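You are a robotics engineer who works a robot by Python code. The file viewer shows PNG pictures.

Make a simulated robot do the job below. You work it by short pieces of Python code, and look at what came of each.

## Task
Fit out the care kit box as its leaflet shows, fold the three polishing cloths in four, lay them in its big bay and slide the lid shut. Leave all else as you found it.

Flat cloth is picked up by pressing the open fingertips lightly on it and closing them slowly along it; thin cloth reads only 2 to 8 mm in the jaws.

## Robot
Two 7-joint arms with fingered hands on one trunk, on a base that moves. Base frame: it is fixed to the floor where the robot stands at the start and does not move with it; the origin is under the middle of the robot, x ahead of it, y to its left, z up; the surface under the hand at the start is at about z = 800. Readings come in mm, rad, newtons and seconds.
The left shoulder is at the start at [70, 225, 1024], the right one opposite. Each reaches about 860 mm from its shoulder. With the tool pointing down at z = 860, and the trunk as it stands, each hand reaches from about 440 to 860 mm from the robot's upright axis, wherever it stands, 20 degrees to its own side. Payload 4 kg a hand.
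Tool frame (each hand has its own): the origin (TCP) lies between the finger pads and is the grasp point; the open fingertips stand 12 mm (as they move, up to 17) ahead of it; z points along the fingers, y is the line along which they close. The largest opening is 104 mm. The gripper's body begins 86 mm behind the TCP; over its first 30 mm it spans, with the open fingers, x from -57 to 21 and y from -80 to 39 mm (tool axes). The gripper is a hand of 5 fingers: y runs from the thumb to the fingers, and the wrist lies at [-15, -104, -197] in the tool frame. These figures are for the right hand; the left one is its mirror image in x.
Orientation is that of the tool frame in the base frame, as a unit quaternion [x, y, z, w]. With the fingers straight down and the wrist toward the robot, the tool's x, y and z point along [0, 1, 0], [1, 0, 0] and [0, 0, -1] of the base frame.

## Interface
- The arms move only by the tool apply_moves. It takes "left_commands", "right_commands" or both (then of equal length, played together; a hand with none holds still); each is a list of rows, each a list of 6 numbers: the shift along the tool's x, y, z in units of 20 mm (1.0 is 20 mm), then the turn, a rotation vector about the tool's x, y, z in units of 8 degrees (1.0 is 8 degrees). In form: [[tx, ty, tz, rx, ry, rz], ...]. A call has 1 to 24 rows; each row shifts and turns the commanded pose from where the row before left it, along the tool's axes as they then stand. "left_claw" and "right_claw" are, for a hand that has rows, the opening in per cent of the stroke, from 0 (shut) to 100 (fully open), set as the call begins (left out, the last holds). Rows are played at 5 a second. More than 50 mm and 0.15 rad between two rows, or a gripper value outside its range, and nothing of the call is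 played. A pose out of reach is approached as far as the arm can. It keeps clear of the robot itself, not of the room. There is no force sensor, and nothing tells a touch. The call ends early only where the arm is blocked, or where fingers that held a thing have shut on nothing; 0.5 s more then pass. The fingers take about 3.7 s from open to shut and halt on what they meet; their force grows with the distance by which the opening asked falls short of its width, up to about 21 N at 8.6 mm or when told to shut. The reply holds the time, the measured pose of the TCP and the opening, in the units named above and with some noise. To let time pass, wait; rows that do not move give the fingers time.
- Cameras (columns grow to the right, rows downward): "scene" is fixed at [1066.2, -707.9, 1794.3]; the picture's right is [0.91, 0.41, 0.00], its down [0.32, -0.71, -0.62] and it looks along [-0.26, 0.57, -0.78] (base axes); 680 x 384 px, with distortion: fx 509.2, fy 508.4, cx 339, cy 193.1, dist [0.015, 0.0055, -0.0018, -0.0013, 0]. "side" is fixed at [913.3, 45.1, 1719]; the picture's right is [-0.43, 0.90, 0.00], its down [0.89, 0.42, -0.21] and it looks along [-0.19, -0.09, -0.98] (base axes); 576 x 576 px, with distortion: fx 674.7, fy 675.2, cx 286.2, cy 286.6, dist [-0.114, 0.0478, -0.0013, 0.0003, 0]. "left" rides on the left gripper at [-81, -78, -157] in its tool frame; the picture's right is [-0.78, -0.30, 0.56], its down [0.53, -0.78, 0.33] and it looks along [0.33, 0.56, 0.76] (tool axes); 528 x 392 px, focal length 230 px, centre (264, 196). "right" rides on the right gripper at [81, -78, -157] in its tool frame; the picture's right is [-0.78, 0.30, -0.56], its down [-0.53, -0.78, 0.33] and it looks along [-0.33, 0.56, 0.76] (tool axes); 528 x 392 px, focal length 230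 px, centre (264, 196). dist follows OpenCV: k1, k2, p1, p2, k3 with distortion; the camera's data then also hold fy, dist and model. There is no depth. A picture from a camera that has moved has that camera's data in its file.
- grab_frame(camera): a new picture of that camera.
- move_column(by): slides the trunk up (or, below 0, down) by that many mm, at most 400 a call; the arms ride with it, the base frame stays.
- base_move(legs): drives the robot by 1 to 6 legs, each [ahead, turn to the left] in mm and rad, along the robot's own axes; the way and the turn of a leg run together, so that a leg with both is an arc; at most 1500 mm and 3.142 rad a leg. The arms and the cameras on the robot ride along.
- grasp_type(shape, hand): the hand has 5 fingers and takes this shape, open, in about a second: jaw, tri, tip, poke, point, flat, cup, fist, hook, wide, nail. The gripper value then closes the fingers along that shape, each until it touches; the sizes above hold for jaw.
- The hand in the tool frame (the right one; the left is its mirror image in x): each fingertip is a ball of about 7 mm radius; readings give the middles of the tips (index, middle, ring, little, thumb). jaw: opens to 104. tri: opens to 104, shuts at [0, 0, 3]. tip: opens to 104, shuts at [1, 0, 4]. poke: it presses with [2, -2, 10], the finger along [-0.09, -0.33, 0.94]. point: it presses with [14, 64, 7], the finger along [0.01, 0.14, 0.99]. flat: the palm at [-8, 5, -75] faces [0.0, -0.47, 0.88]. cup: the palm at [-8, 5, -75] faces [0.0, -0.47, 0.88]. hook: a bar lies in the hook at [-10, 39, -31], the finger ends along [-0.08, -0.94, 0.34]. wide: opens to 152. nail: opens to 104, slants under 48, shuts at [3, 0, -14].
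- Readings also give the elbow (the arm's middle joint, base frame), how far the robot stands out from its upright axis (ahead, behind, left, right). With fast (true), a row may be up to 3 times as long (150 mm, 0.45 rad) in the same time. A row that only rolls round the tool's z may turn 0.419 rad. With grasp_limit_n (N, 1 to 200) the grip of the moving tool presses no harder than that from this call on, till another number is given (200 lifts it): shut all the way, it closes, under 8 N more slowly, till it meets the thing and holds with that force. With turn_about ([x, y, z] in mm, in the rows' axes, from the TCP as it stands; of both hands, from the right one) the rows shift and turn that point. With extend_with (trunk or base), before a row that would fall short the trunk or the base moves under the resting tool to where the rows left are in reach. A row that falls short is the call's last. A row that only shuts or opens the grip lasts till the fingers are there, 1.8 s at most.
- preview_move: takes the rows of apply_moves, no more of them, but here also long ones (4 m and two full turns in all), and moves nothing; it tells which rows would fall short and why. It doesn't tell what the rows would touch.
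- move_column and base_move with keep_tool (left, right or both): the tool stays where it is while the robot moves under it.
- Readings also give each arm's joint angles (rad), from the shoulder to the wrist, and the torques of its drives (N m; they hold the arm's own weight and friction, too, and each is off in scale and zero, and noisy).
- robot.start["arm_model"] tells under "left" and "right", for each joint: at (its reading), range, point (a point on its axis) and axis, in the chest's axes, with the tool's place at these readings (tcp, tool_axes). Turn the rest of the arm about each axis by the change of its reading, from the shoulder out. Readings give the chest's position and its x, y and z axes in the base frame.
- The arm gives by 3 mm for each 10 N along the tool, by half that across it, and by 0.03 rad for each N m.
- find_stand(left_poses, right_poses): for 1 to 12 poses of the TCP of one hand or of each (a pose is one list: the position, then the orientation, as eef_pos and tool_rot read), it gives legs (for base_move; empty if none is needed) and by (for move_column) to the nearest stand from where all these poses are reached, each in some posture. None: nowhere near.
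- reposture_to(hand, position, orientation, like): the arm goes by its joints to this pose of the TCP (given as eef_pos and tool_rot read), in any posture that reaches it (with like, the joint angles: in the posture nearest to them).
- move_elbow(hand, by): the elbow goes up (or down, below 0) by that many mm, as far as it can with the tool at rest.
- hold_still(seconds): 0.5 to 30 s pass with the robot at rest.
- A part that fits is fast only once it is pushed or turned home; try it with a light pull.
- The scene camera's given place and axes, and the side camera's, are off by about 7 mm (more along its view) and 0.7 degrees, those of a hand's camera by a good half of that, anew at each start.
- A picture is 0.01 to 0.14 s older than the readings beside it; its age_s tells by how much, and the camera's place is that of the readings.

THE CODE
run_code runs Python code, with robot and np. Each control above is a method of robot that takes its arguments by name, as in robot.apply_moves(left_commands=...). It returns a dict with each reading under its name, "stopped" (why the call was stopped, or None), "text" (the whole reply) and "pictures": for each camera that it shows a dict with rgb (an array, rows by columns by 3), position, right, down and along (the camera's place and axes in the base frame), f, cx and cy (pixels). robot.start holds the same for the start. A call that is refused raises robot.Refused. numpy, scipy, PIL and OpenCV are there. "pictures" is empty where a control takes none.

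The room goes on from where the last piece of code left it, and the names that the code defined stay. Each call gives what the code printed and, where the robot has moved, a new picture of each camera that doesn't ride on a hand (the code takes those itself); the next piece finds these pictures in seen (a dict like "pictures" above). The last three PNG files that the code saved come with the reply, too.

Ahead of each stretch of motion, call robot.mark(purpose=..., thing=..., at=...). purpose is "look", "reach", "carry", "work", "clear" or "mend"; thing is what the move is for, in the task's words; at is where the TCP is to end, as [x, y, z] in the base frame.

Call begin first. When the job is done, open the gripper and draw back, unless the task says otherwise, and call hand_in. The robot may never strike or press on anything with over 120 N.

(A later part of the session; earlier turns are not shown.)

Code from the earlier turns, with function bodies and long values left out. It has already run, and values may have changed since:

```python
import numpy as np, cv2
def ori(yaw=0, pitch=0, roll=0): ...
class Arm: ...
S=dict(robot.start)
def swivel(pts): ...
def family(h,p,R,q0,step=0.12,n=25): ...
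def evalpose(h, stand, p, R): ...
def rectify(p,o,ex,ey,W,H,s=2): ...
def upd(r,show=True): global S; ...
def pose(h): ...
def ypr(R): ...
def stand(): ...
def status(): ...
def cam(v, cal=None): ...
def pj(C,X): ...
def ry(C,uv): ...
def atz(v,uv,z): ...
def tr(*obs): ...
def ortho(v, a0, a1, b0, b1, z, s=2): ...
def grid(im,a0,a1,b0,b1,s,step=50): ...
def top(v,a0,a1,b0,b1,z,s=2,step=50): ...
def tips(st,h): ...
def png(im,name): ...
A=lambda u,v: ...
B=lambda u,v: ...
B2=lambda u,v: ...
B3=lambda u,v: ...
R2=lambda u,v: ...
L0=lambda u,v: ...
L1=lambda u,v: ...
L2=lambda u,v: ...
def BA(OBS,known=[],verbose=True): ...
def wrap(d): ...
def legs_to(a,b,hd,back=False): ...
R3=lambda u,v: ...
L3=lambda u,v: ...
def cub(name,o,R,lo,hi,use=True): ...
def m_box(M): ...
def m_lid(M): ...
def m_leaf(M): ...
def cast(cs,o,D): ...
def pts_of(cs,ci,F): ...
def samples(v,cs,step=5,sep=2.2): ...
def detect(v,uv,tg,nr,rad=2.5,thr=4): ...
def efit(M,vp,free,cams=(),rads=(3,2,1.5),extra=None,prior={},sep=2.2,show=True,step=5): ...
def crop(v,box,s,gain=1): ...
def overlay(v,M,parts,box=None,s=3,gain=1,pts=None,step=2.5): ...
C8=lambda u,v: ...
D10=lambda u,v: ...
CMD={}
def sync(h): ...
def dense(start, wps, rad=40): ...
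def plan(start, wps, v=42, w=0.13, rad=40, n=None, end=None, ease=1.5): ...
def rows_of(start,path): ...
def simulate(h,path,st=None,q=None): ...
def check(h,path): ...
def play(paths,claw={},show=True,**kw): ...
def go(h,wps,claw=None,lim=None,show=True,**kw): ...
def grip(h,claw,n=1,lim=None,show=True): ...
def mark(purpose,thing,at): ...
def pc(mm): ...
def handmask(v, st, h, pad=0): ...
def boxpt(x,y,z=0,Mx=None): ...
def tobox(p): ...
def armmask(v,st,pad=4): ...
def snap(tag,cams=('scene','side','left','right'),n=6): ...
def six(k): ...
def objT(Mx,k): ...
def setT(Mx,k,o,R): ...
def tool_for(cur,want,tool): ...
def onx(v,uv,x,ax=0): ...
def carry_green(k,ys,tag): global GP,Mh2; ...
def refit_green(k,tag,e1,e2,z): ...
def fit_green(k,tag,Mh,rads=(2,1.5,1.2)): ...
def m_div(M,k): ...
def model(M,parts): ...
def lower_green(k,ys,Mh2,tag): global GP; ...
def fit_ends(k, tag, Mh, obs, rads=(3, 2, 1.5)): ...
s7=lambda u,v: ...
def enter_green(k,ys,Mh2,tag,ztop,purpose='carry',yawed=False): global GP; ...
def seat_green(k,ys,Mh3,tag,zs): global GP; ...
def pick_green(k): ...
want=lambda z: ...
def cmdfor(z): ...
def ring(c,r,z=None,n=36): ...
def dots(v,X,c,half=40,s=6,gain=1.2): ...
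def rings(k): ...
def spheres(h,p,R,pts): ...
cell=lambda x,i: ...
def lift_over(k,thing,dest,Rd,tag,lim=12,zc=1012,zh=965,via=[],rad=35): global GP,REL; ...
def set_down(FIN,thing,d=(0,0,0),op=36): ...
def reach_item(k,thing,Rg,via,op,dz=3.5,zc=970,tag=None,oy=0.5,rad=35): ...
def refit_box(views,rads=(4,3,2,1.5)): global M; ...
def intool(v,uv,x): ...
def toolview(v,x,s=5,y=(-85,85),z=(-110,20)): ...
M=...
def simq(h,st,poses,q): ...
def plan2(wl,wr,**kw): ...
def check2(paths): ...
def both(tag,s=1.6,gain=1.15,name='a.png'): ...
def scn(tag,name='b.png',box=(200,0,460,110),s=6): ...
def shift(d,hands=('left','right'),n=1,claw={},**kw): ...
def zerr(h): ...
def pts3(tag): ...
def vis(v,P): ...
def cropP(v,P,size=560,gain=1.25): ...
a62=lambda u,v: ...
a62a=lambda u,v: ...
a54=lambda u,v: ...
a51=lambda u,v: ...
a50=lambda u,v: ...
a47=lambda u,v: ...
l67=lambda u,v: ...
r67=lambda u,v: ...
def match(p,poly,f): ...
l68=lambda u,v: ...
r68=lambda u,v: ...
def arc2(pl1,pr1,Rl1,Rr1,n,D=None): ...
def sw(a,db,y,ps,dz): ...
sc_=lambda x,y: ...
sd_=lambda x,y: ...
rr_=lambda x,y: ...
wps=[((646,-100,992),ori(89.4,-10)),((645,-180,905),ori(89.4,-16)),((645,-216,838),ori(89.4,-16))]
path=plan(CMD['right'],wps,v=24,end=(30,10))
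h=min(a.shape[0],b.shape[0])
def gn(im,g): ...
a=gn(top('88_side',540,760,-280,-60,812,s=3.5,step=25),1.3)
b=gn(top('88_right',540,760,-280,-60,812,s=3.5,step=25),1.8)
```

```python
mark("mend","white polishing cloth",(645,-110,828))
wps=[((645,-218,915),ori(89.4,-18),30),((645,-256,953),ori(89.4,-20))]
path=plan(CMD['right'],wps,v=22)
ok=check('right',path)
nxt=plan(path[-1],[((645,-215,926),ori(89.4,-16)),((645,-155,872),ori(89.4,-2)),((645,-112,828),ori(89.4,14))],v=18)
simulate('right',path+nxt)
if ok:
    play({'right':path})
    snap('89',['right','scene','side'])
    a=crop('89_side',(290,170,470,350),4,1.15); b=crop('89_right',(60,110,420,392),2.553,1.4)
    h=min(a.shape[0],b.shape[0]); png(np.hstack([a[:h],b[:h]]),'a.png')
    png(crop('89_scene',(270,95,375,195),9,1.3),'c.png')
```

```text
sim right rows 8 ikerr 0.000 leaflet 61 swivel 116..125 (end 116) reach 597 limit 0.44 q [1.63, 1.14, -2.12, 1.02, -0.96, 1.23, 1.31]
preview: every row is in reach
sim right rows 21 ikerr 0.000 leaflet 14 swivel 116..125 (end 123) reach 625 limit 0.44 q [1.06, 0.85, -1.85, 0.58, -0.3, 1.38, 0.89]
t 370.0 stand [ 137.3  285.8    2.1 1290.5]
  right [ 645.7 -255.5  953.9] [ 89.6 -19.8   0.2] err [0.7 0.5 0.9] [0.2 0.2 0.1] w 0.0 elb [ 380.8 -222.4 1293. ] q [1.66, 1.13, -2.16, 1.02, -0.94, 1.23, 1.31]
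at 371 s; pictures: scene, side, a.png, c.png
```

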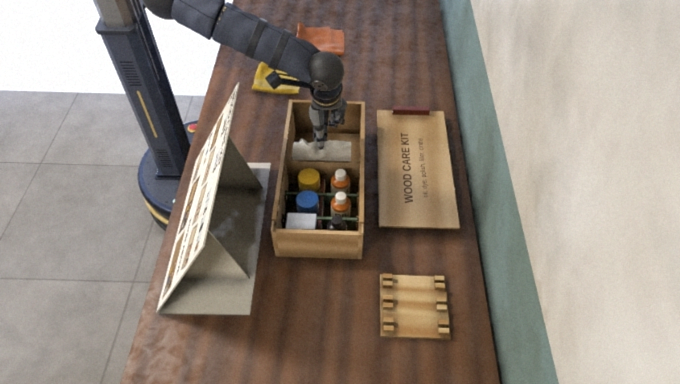

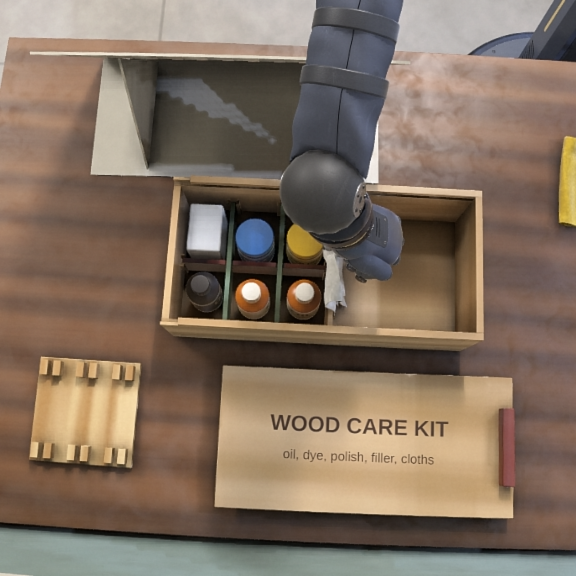

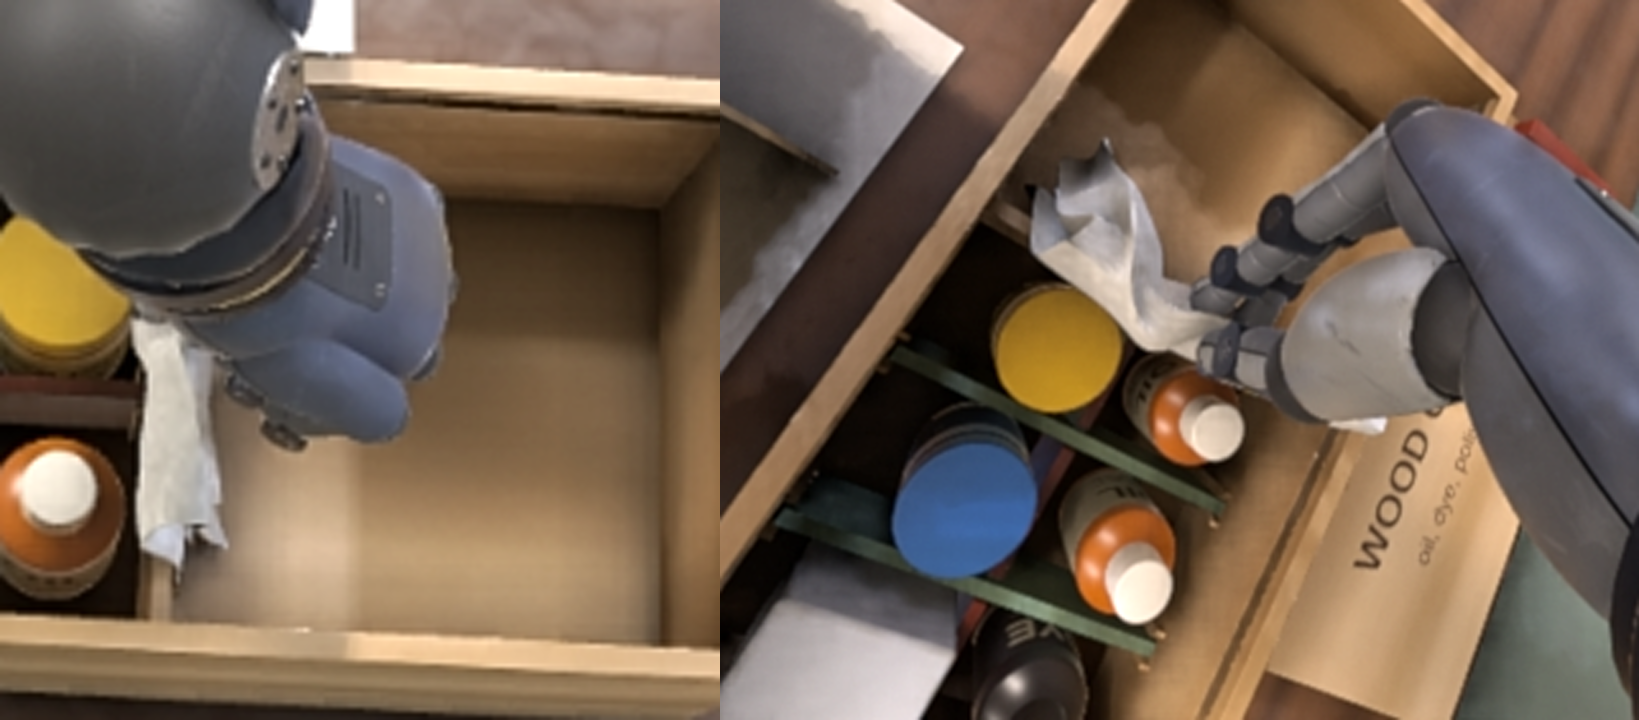

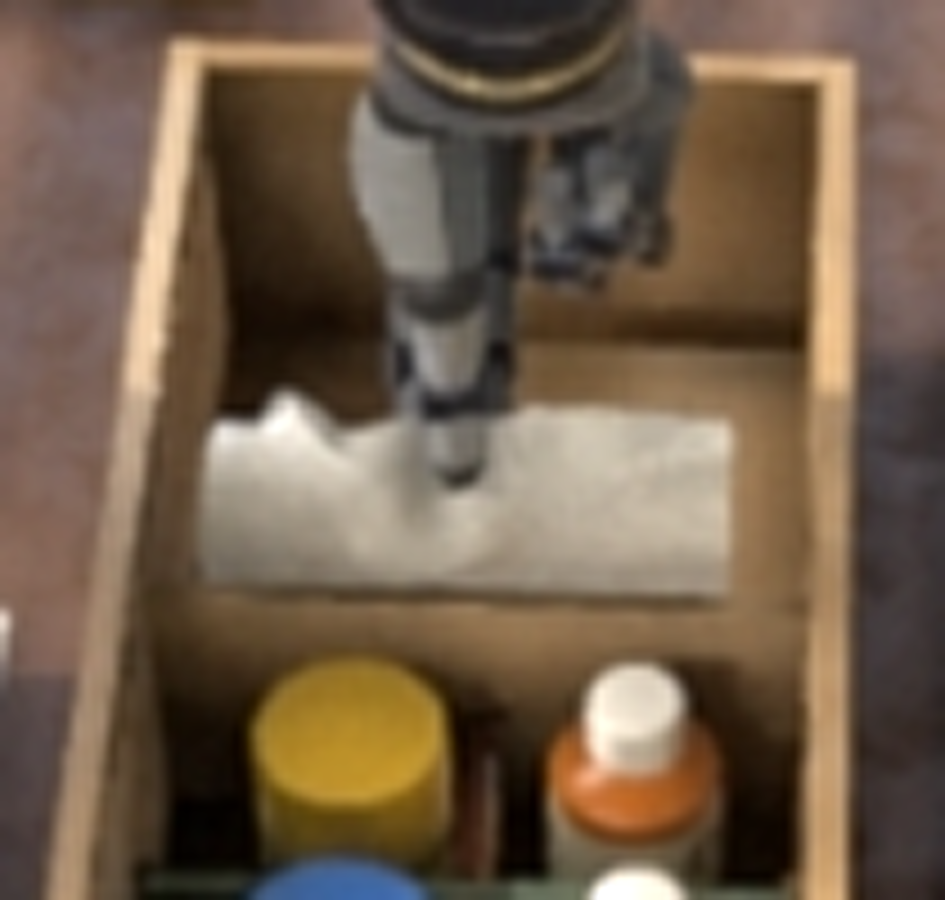

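```python
for pe,be in ((0,-127),(4,-123),(8,-119)):
    nxt=plan(CMD['right'],[((645,-222,932),ori(89.4,-17)),((645,-163,880),ori(89.4,-8)),((645,be,829),ori(89.4,pe))],v=16)
    simulate('right',nxt)
# hand outline from the last side picture
print(tips(S,'right'))
```

```text
sim right rows 13 ikerr 0.000 leaflet 40 swivel 117..124 (end 124) reach 595 limit 0.40 q [1.22, 0.96, -1.99, 0.89, -0.51, 1.1, 1.07]
sim right rows 13 ikerr 0.000 leaflet 33 swivel 117..124 (end 124) reach 603 limit 0.40 q [1.18, 0.94, -1.96, 0.82, -0.44, 1.17, 1.01]
sim right rows 14 ikerr 0.000 leaflet 26 swivel 117..124 (end 124) reach 611 limit 0.40 q [1.14, 0.91, -1.93, 0.74, -0.38, 1.25, 0.96]
[[ 635.9 -253.3  949.1]
 [ 652.4 -253.2  948.3]
 [ 671.1 -237.7 1016.7]
 [ 683.1 -236.4 1022.4]
 [ 645.3 -266.7  954.6]]
at 371 s; pictures: none, as the robot has not moved
```

```python
mark("carry","white polishing cloth",(645,-126,831))
nxt=plan(CMD['right'],[((645,-222,932),ori(89.4,-17)),((645,-163,880),ori(89.4,-8)),((645,-126,831),ori(89.4,3))],v=16)
if check('right',nxt):
    play({'right':nxt})
    def bay(tag,z=812,g=(1.3,1.7)):
        snap(tag,['right','scene','side'])
        a=gn(top(tag+'_side',540,760,-280,-60,z,s=3.5,step=25),g[0]); b=gn(top(tag+'_right',540,760,-280,-60,z,s=3.5,step=25),g[1])
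        png(np.hstack([a,b]),'a.png')
        a=crop(tag+'_right',(60,110,420,392),2.553,1.5); b=crop(tag+'_scene',(280,95,375,175),9,1.3)
        h=min(a.shape[0],b.shape[0]); png(np.hstack([a[:h],b[:h]]),'b.png')
    bay('90')
```

```text
sim right rows 13 ikerr 0.000 leaflet 36 swivel 117..124 (end 124) reach 601 limit 0.40 q [1.2, 0.94, -1.97, 0.84, -0.46, 1.16, 1.02]
preview: every row is in reach
t 373.5 stand [ 137.3  285.8    2.1 1290.5]
  right [ 645.5 -124.8  832.1] [89.4  3.1  0.1] err [0.5 1.2 1.1] [0.1 0.1 0. ] w 0.0 elb [ 413.8 -187.4 1207. ] q [1.19, 0.95, -1.94, 0.84, -0.48, 1.16, 1.04]
at 374 s; pictures: scene, side, a.png, b.png
```

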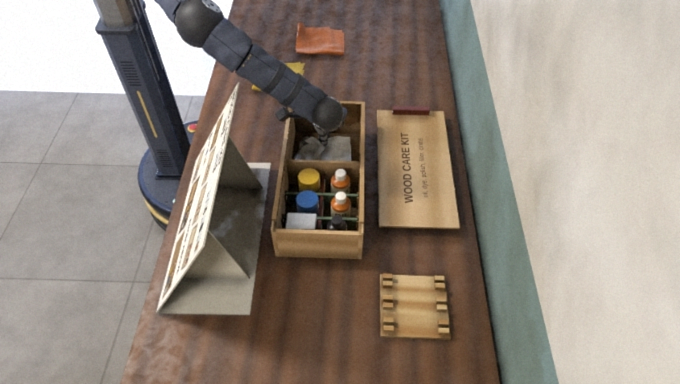

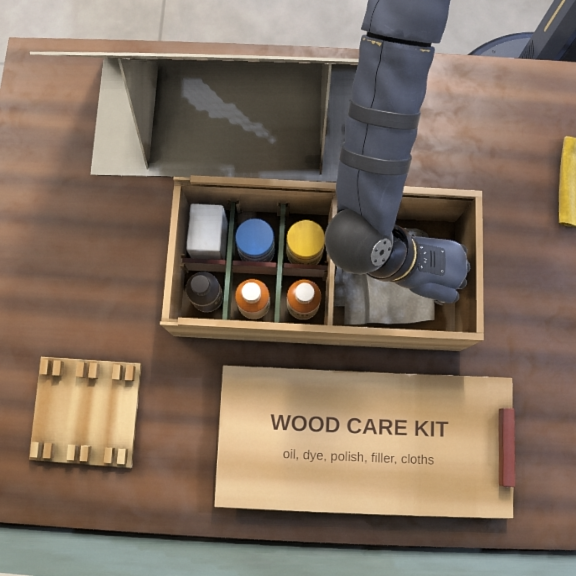

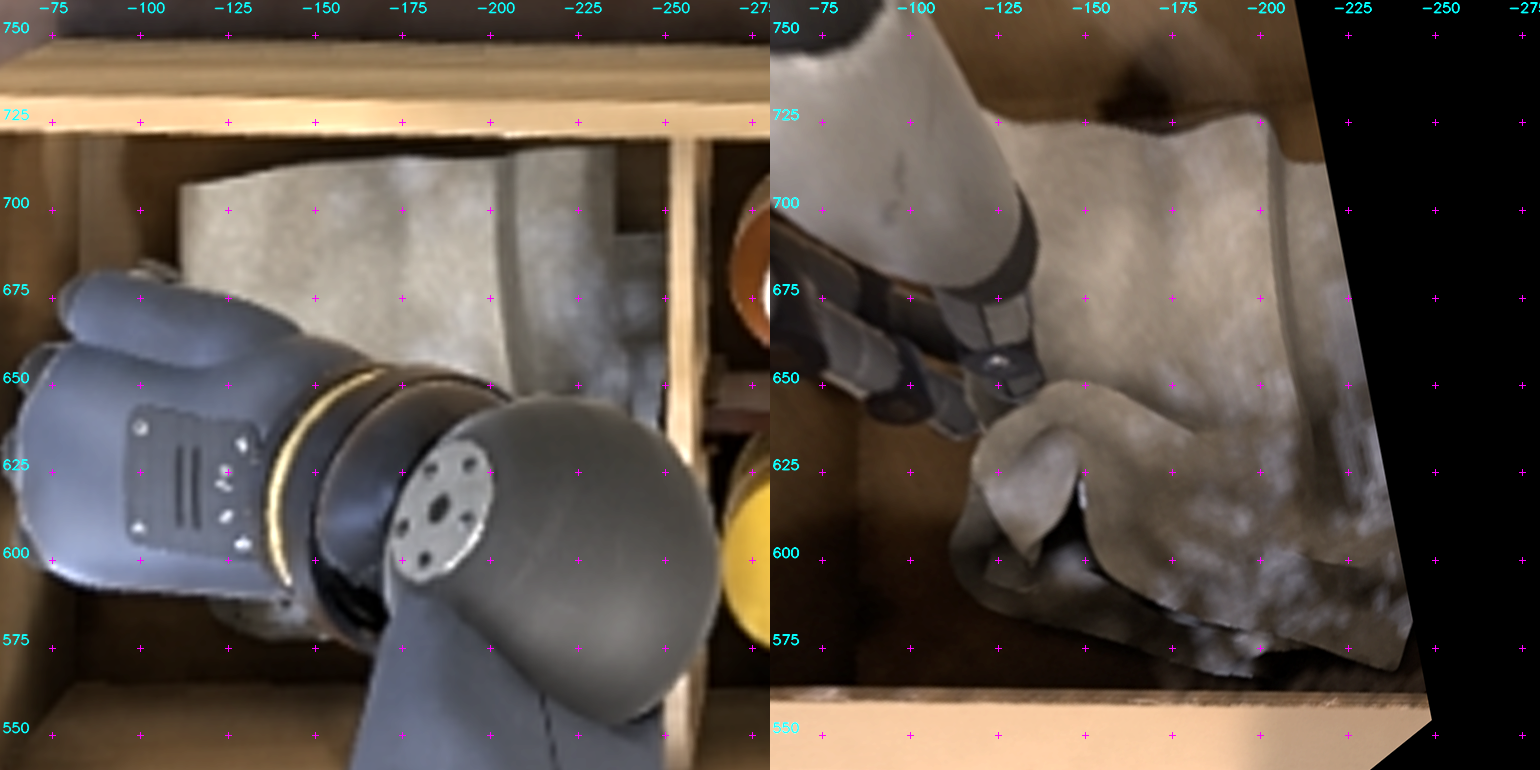

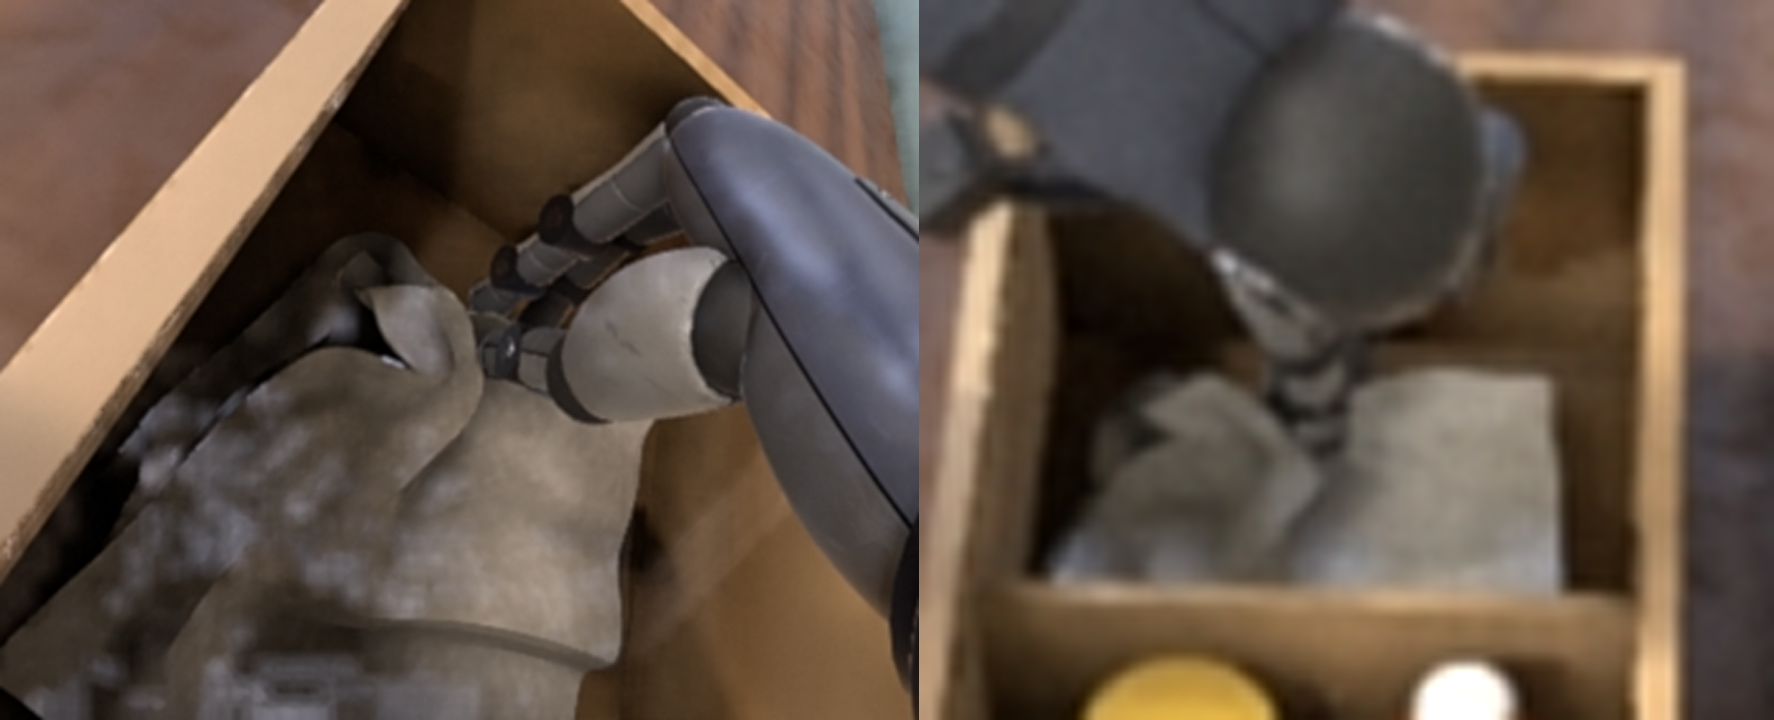

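```python
snap('90',['left'])
a=gn(top('87_right',400,600,40,250,806,s=3,step=25),1.2); b=gn(top('87_scene',400,600,40,250,806,s=3,step=25),1.2); c=gn(top('86_right',400,600,40,250,806,s=3,step=25),1.2)
png(np.hstack([a,b,c]),'a.png')
png(gn(top('90_side',400,600,40,250,806,s=3,step=25),1.2),'b.png')
for yw in (90,75):
    path=plan(CMD['right'],[((645,-130,950),ori(89.4,0)),((560,20,960),ori(yw,0)),((493,84,860),ori(yw,0)),((493,84,812),ori(yw,0))],v=40)
    simulate('right',path)
```

```text
sim right rows 13 ikerr 0.000 leaflet 43 swivel 108..122 (end 121) reach 595 limit 0.32 q [1.3, 1.04, -2.22, 1.86, -1.15, 0.34, 1.87]
sim right rows 13 ikerr 0.000 leaflet 43 swivel 108..126 (end 126) reach 595 limit 0.20 q [1.37, 1.05, -2.36, 1.94, -1.77, 0.12, 2.69]
at 374 s; pictures: a.png, b.png
```

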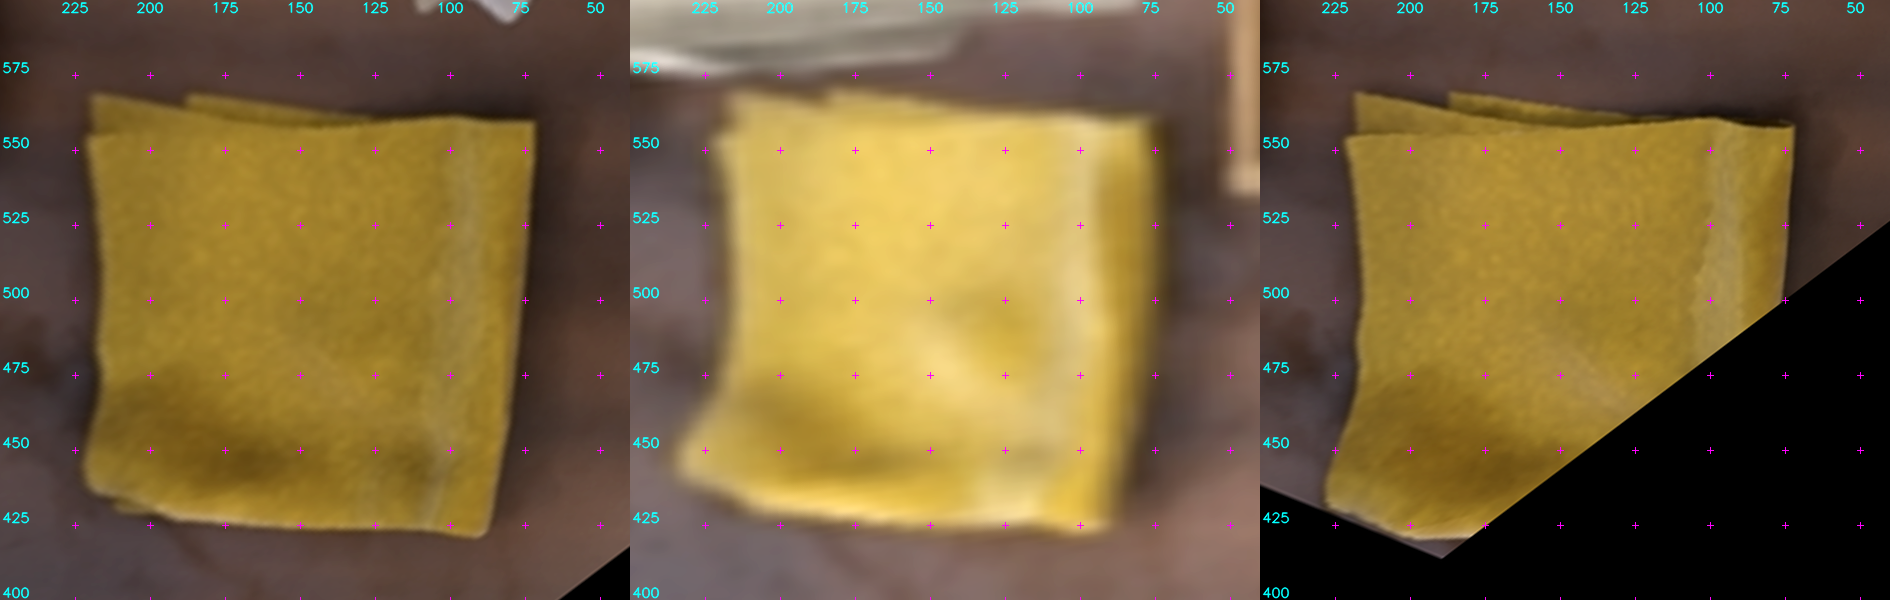

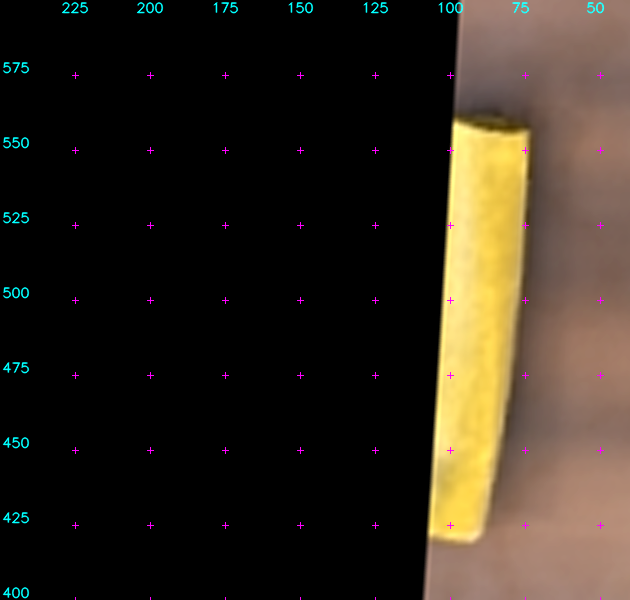

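```python
mark("clear","white polishing cloth",(645,-126,950))
p0,R0=CMD['right']
path=[(p0,R0)]*3+plan(CMD['right'],[((645,-126,870),ori(89.4,3),10),((640,-128,955),ori(89.4,0),35),((540,30,955),ori(87,0),50),((492,88,880),ori(85,0),25),((492,88,845),ori(85,0))],v=40,end=(15,14))
print(len(path))
if check('right',path):
    n1=9
    play({'right':path},{'right':pc(25)})
    bay('91')
    both('91',name='c.png') if False else None
```

```text
17
sim right rows 17 ikerr 0.000 leaflet 35 swivel 108..123 (end 120) reach 601 limit 0.28 q [1.42, 1.09, -2.28, 1.98, -1.35, 0.31, 2.16]
preview: every row is in reach
t 378.2 stand [ 137.1  285.7    2.1 1290. ]
  right [492.4  89.3 847. ] [85.3 -0.1  0.4] err [0.4 1.3 2. ] [-0.   0.4  0.3] w 24.7 elb [ 377.1 -220.9 1243. ] q [1.34, 1.12, -2.17, 1.98, -1.39, 0.38, 2.19]
at 378 s; pictures: scene, side, a.png, b.png
```

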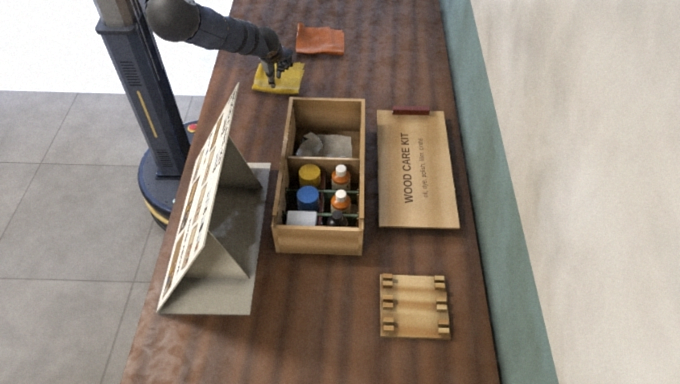

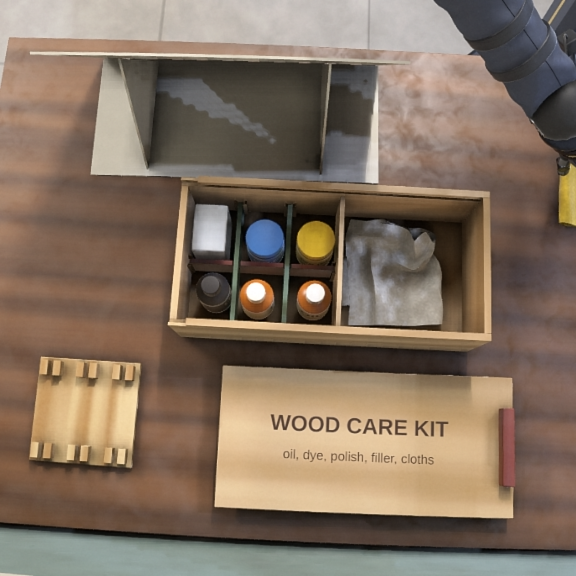

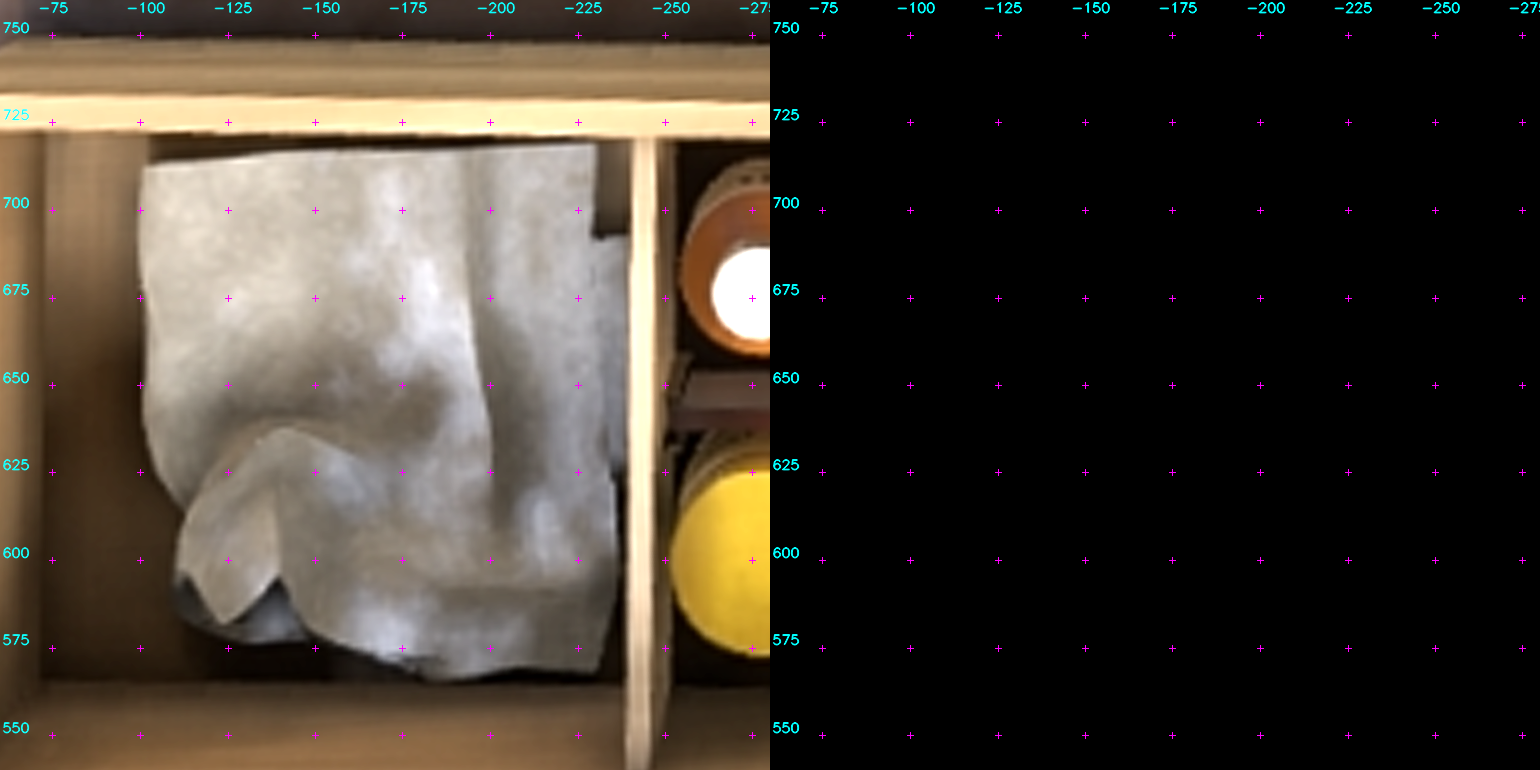

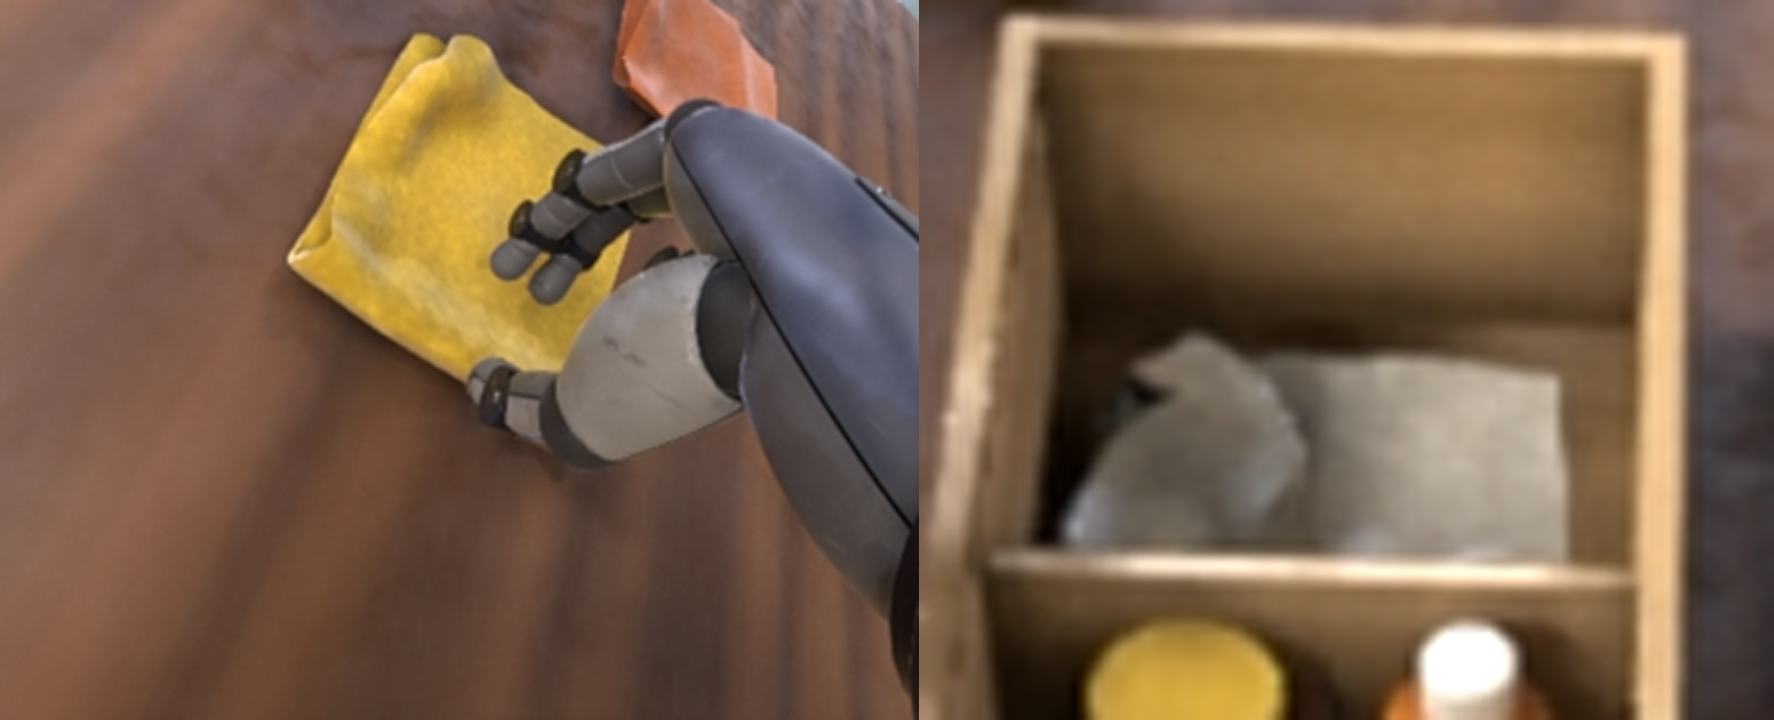

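```python
M['bx_b']+=10
refit_box(['91_side','91_scene'])
png(np.hstack([overlay('91_side',M,['box'],(150,160,510,370),3)]),'a.png')
print(boxpt(0,M['bx_L']/2-9,0),boxpt(0,M['bx_mw']+3,0))
```

```text
bx_a 649.12(0.04), bx_b -260.49(0.05), bx_yaw -0.62(0.02)
{'91_side': (553, 0.13), '91_scene': (457, 0.12)}
[651.2 -70.9 800.9] [ 649.3 -246.1  800.9]
at 378 s; pictures: a.png
```

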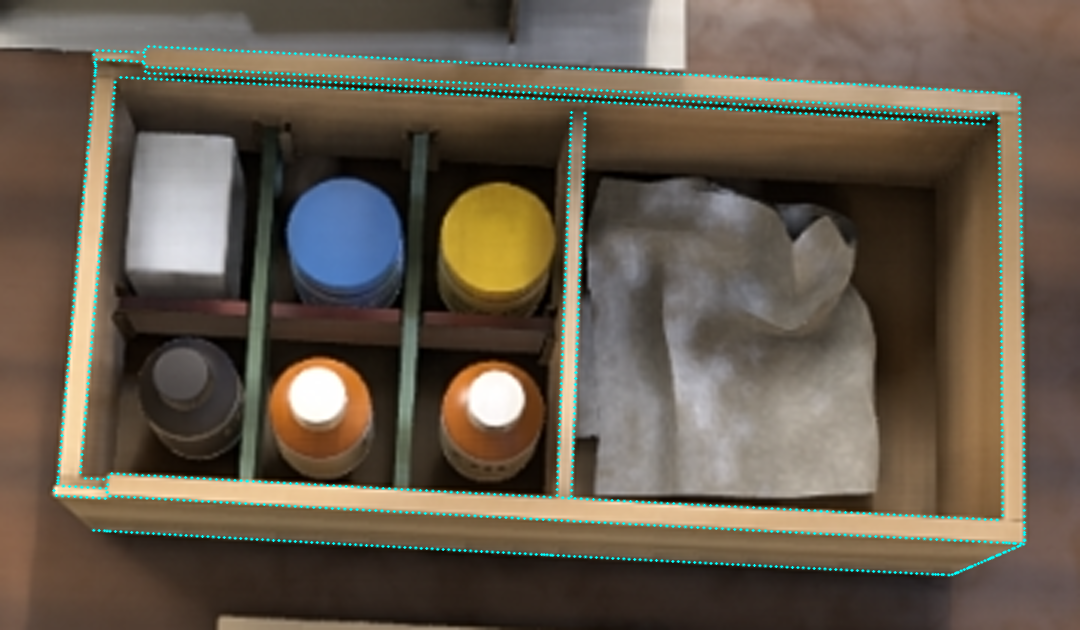

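```python
mark("reach","yellow polishing cloth",(492,87,811))
path=plan(CMD['right'],[((492,87,811),ori(85))],v=12,end=(8,6))
play({'right':path},{'right':pc(33)})
print(tips(S,'right'))
snap('92',['left','right']); both('92')
```

```text
t 379.9 stand [ 136.7  286.     2.1 1290.1]
  right [492.4  88.5 814.4] [85.3  0.1  0.3] err [0.4 1.5 3.4] [0.1 0.3 0.3] w 31.8 elb [ 385.  -212.3 1224. ] q [1.24, 1.07, -2.14, 1.89, -1.33, 0.33, 2.09]
[[484.9 112.3 811.2]
 [503.6 110.2 810.4]
 [516.6  79.4 869.6]
 [527.9  77.3 876.6]
 [491.   64.7 811.3]]
at 380 s; pictures: scene, side, a.png
```

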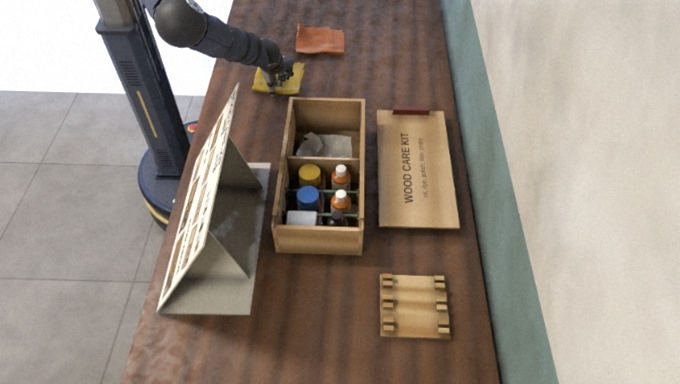

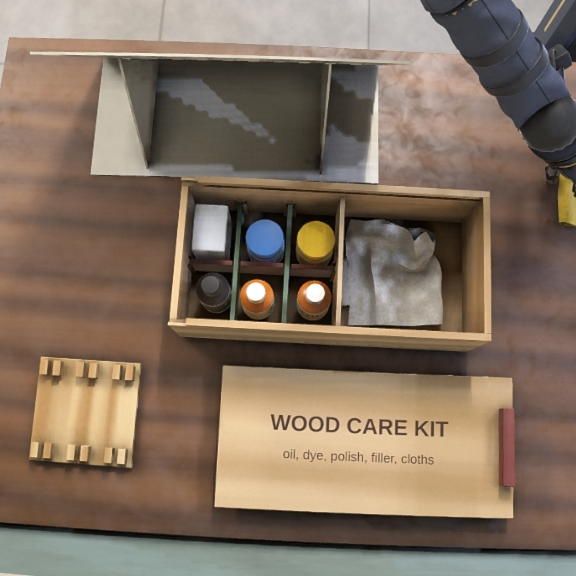

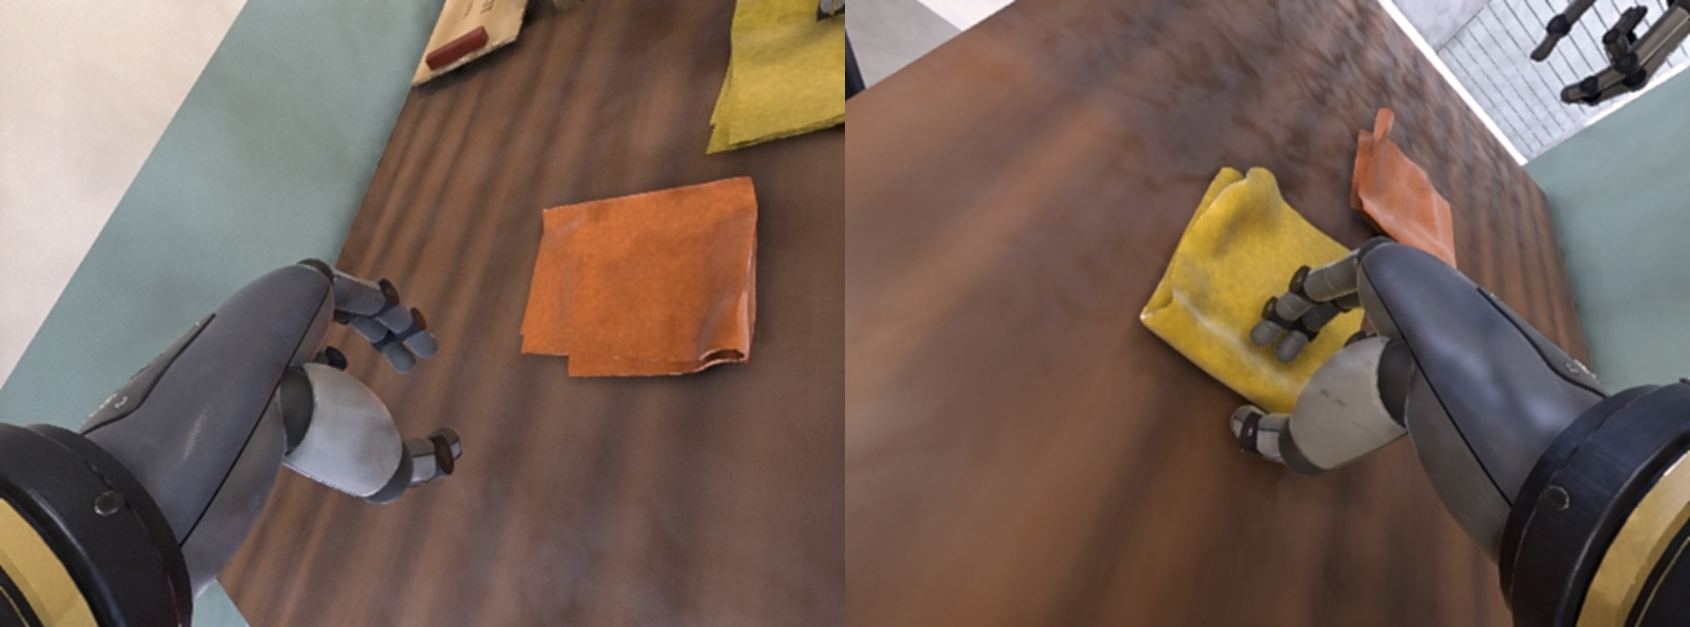

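```python
p0,R0=CMD['right']
play({'right':[(p0,R0)]*7},{'right':0},True,grasp_limit_n=12)
mark("carry","yellow polishing cloth",(646,-127,852))
go('right',[((494,96,865),ori(85))],v=18)
snap('93',['left','right','scene'])
both('93'); scn('93')
```

```text
t 383.1 stand [ 136.7  286.     2.1 1290.1]
  right [493.1  88.  814.6] [85.2  0.1  0.3] err [1.1 1.  3.6] [0.1 0.3 0.2] w 0.0 elb [ 385.  -212.3 1224. ] q [1.24, 1.07, -2.14, 1.89, -1.33, 0.33, 2.09]
t 384.6 stand [ 137.2  285.9    2.1 1290.9]
  right [495.1  96.7 866.7] [85.2 -0.1  0.2] err [1.1 0.7 1.7] [-0.1  0.2  0.2] w 0.0 elb [ 373.7 -223.8 1248. ] q [1.35, 1.14, -2.12, 2.03, -1.46, 0.43, 2.28]
at 385 s; pictures: scene, side, a.png, b.png
```

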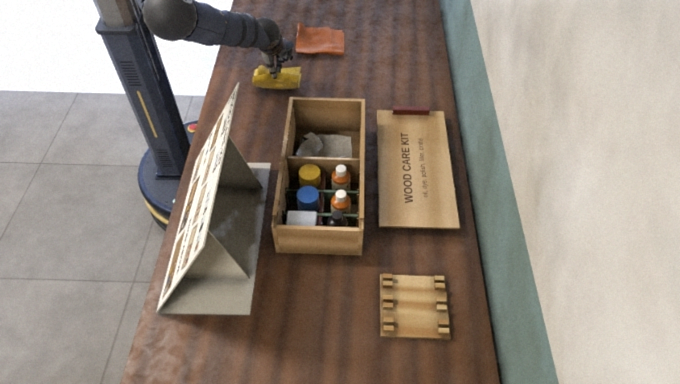

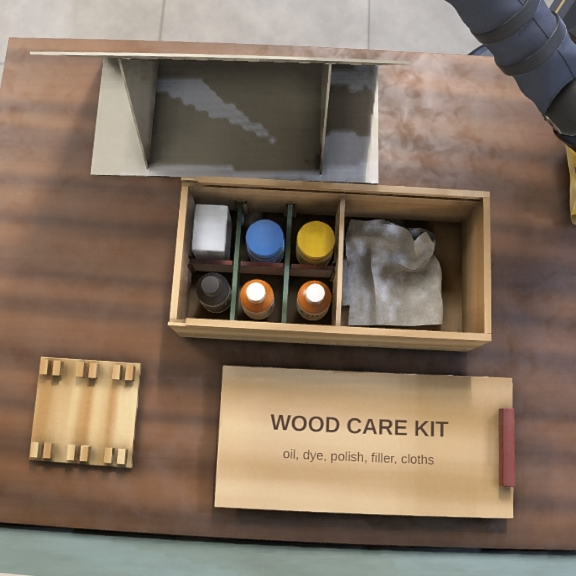

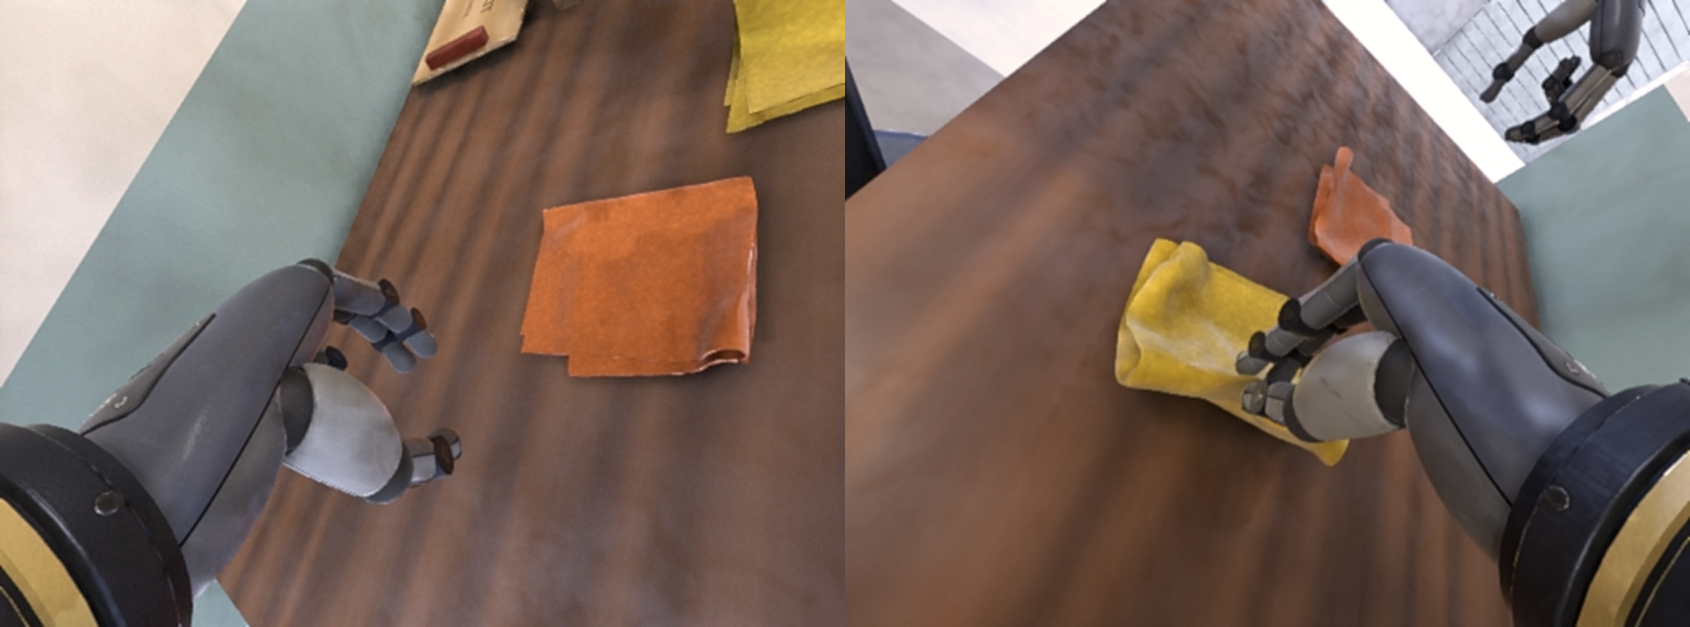

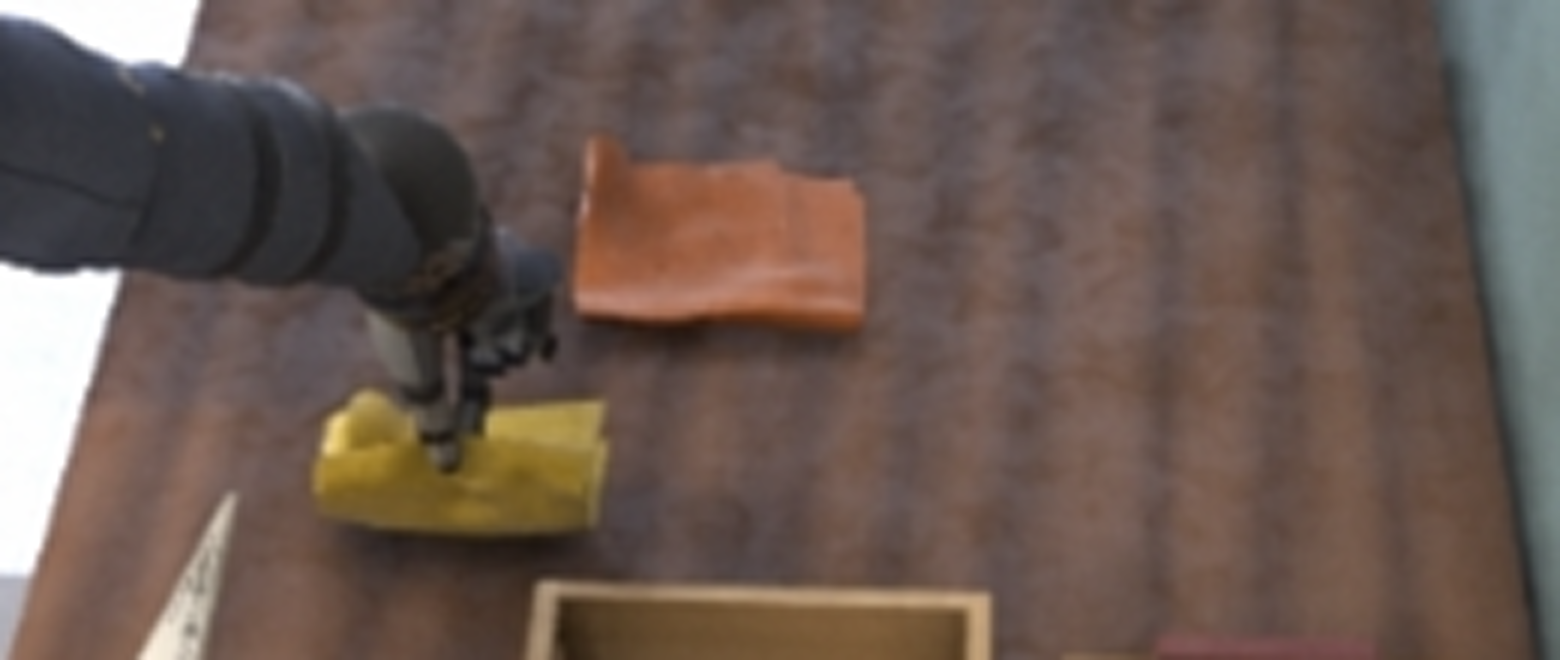

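```python
wps=[((515,100,945),ori(86,-2)),((640,30,1025),ori(89.4,-6),70),((648,-130,1025),ori(89.4,-14),60),((648,-246,968),ori(89.4,-20))]
path=plan(CMD['right'],wps,v=36,end=(50,18))
if check('right',path):
    play({'right':path})
    def hang(tag):
        snap(tag,['right','scene','side'])
        a=crop(tag+'_side',(300,170,480,350),4,1.15); b=crop(tag+'_right',(60,110,420,392),2.553,1.4)
        h=min(a.shape[0],b.shape[0]); png(np.hstack([a[:h],b[:h]]),'a.png')
        png(crop(tag+'_scene',(270,90,375,190),7,1.3),'c.png')
    hang('94')
```

```text
sim right rows 18 ikerr 0.000 leaflet 79 swivel 101..112 (end 109) reach 572 limit 0.41 q [1.58, 1.17, -1.96, 1.07, -1.07, 1.28, 1.39]
preview: every row is in reach
t 388.6 stand [ 137.   285.8    2.1 1290.7]
  right [ 648.4 -245.4  968.8] [ 89.3 -20.1   0.3] err [0.4 0.6 0.8] [-0.1  0.3 -0.2] w 0.0 elb [ 371.2 -227.1 1283.1] q [1.56, 1.17, -1.92, 1.06, -1.09, 1.3, 1.4]
at 389 s; pictures: scene, side, a.png, c.png
```

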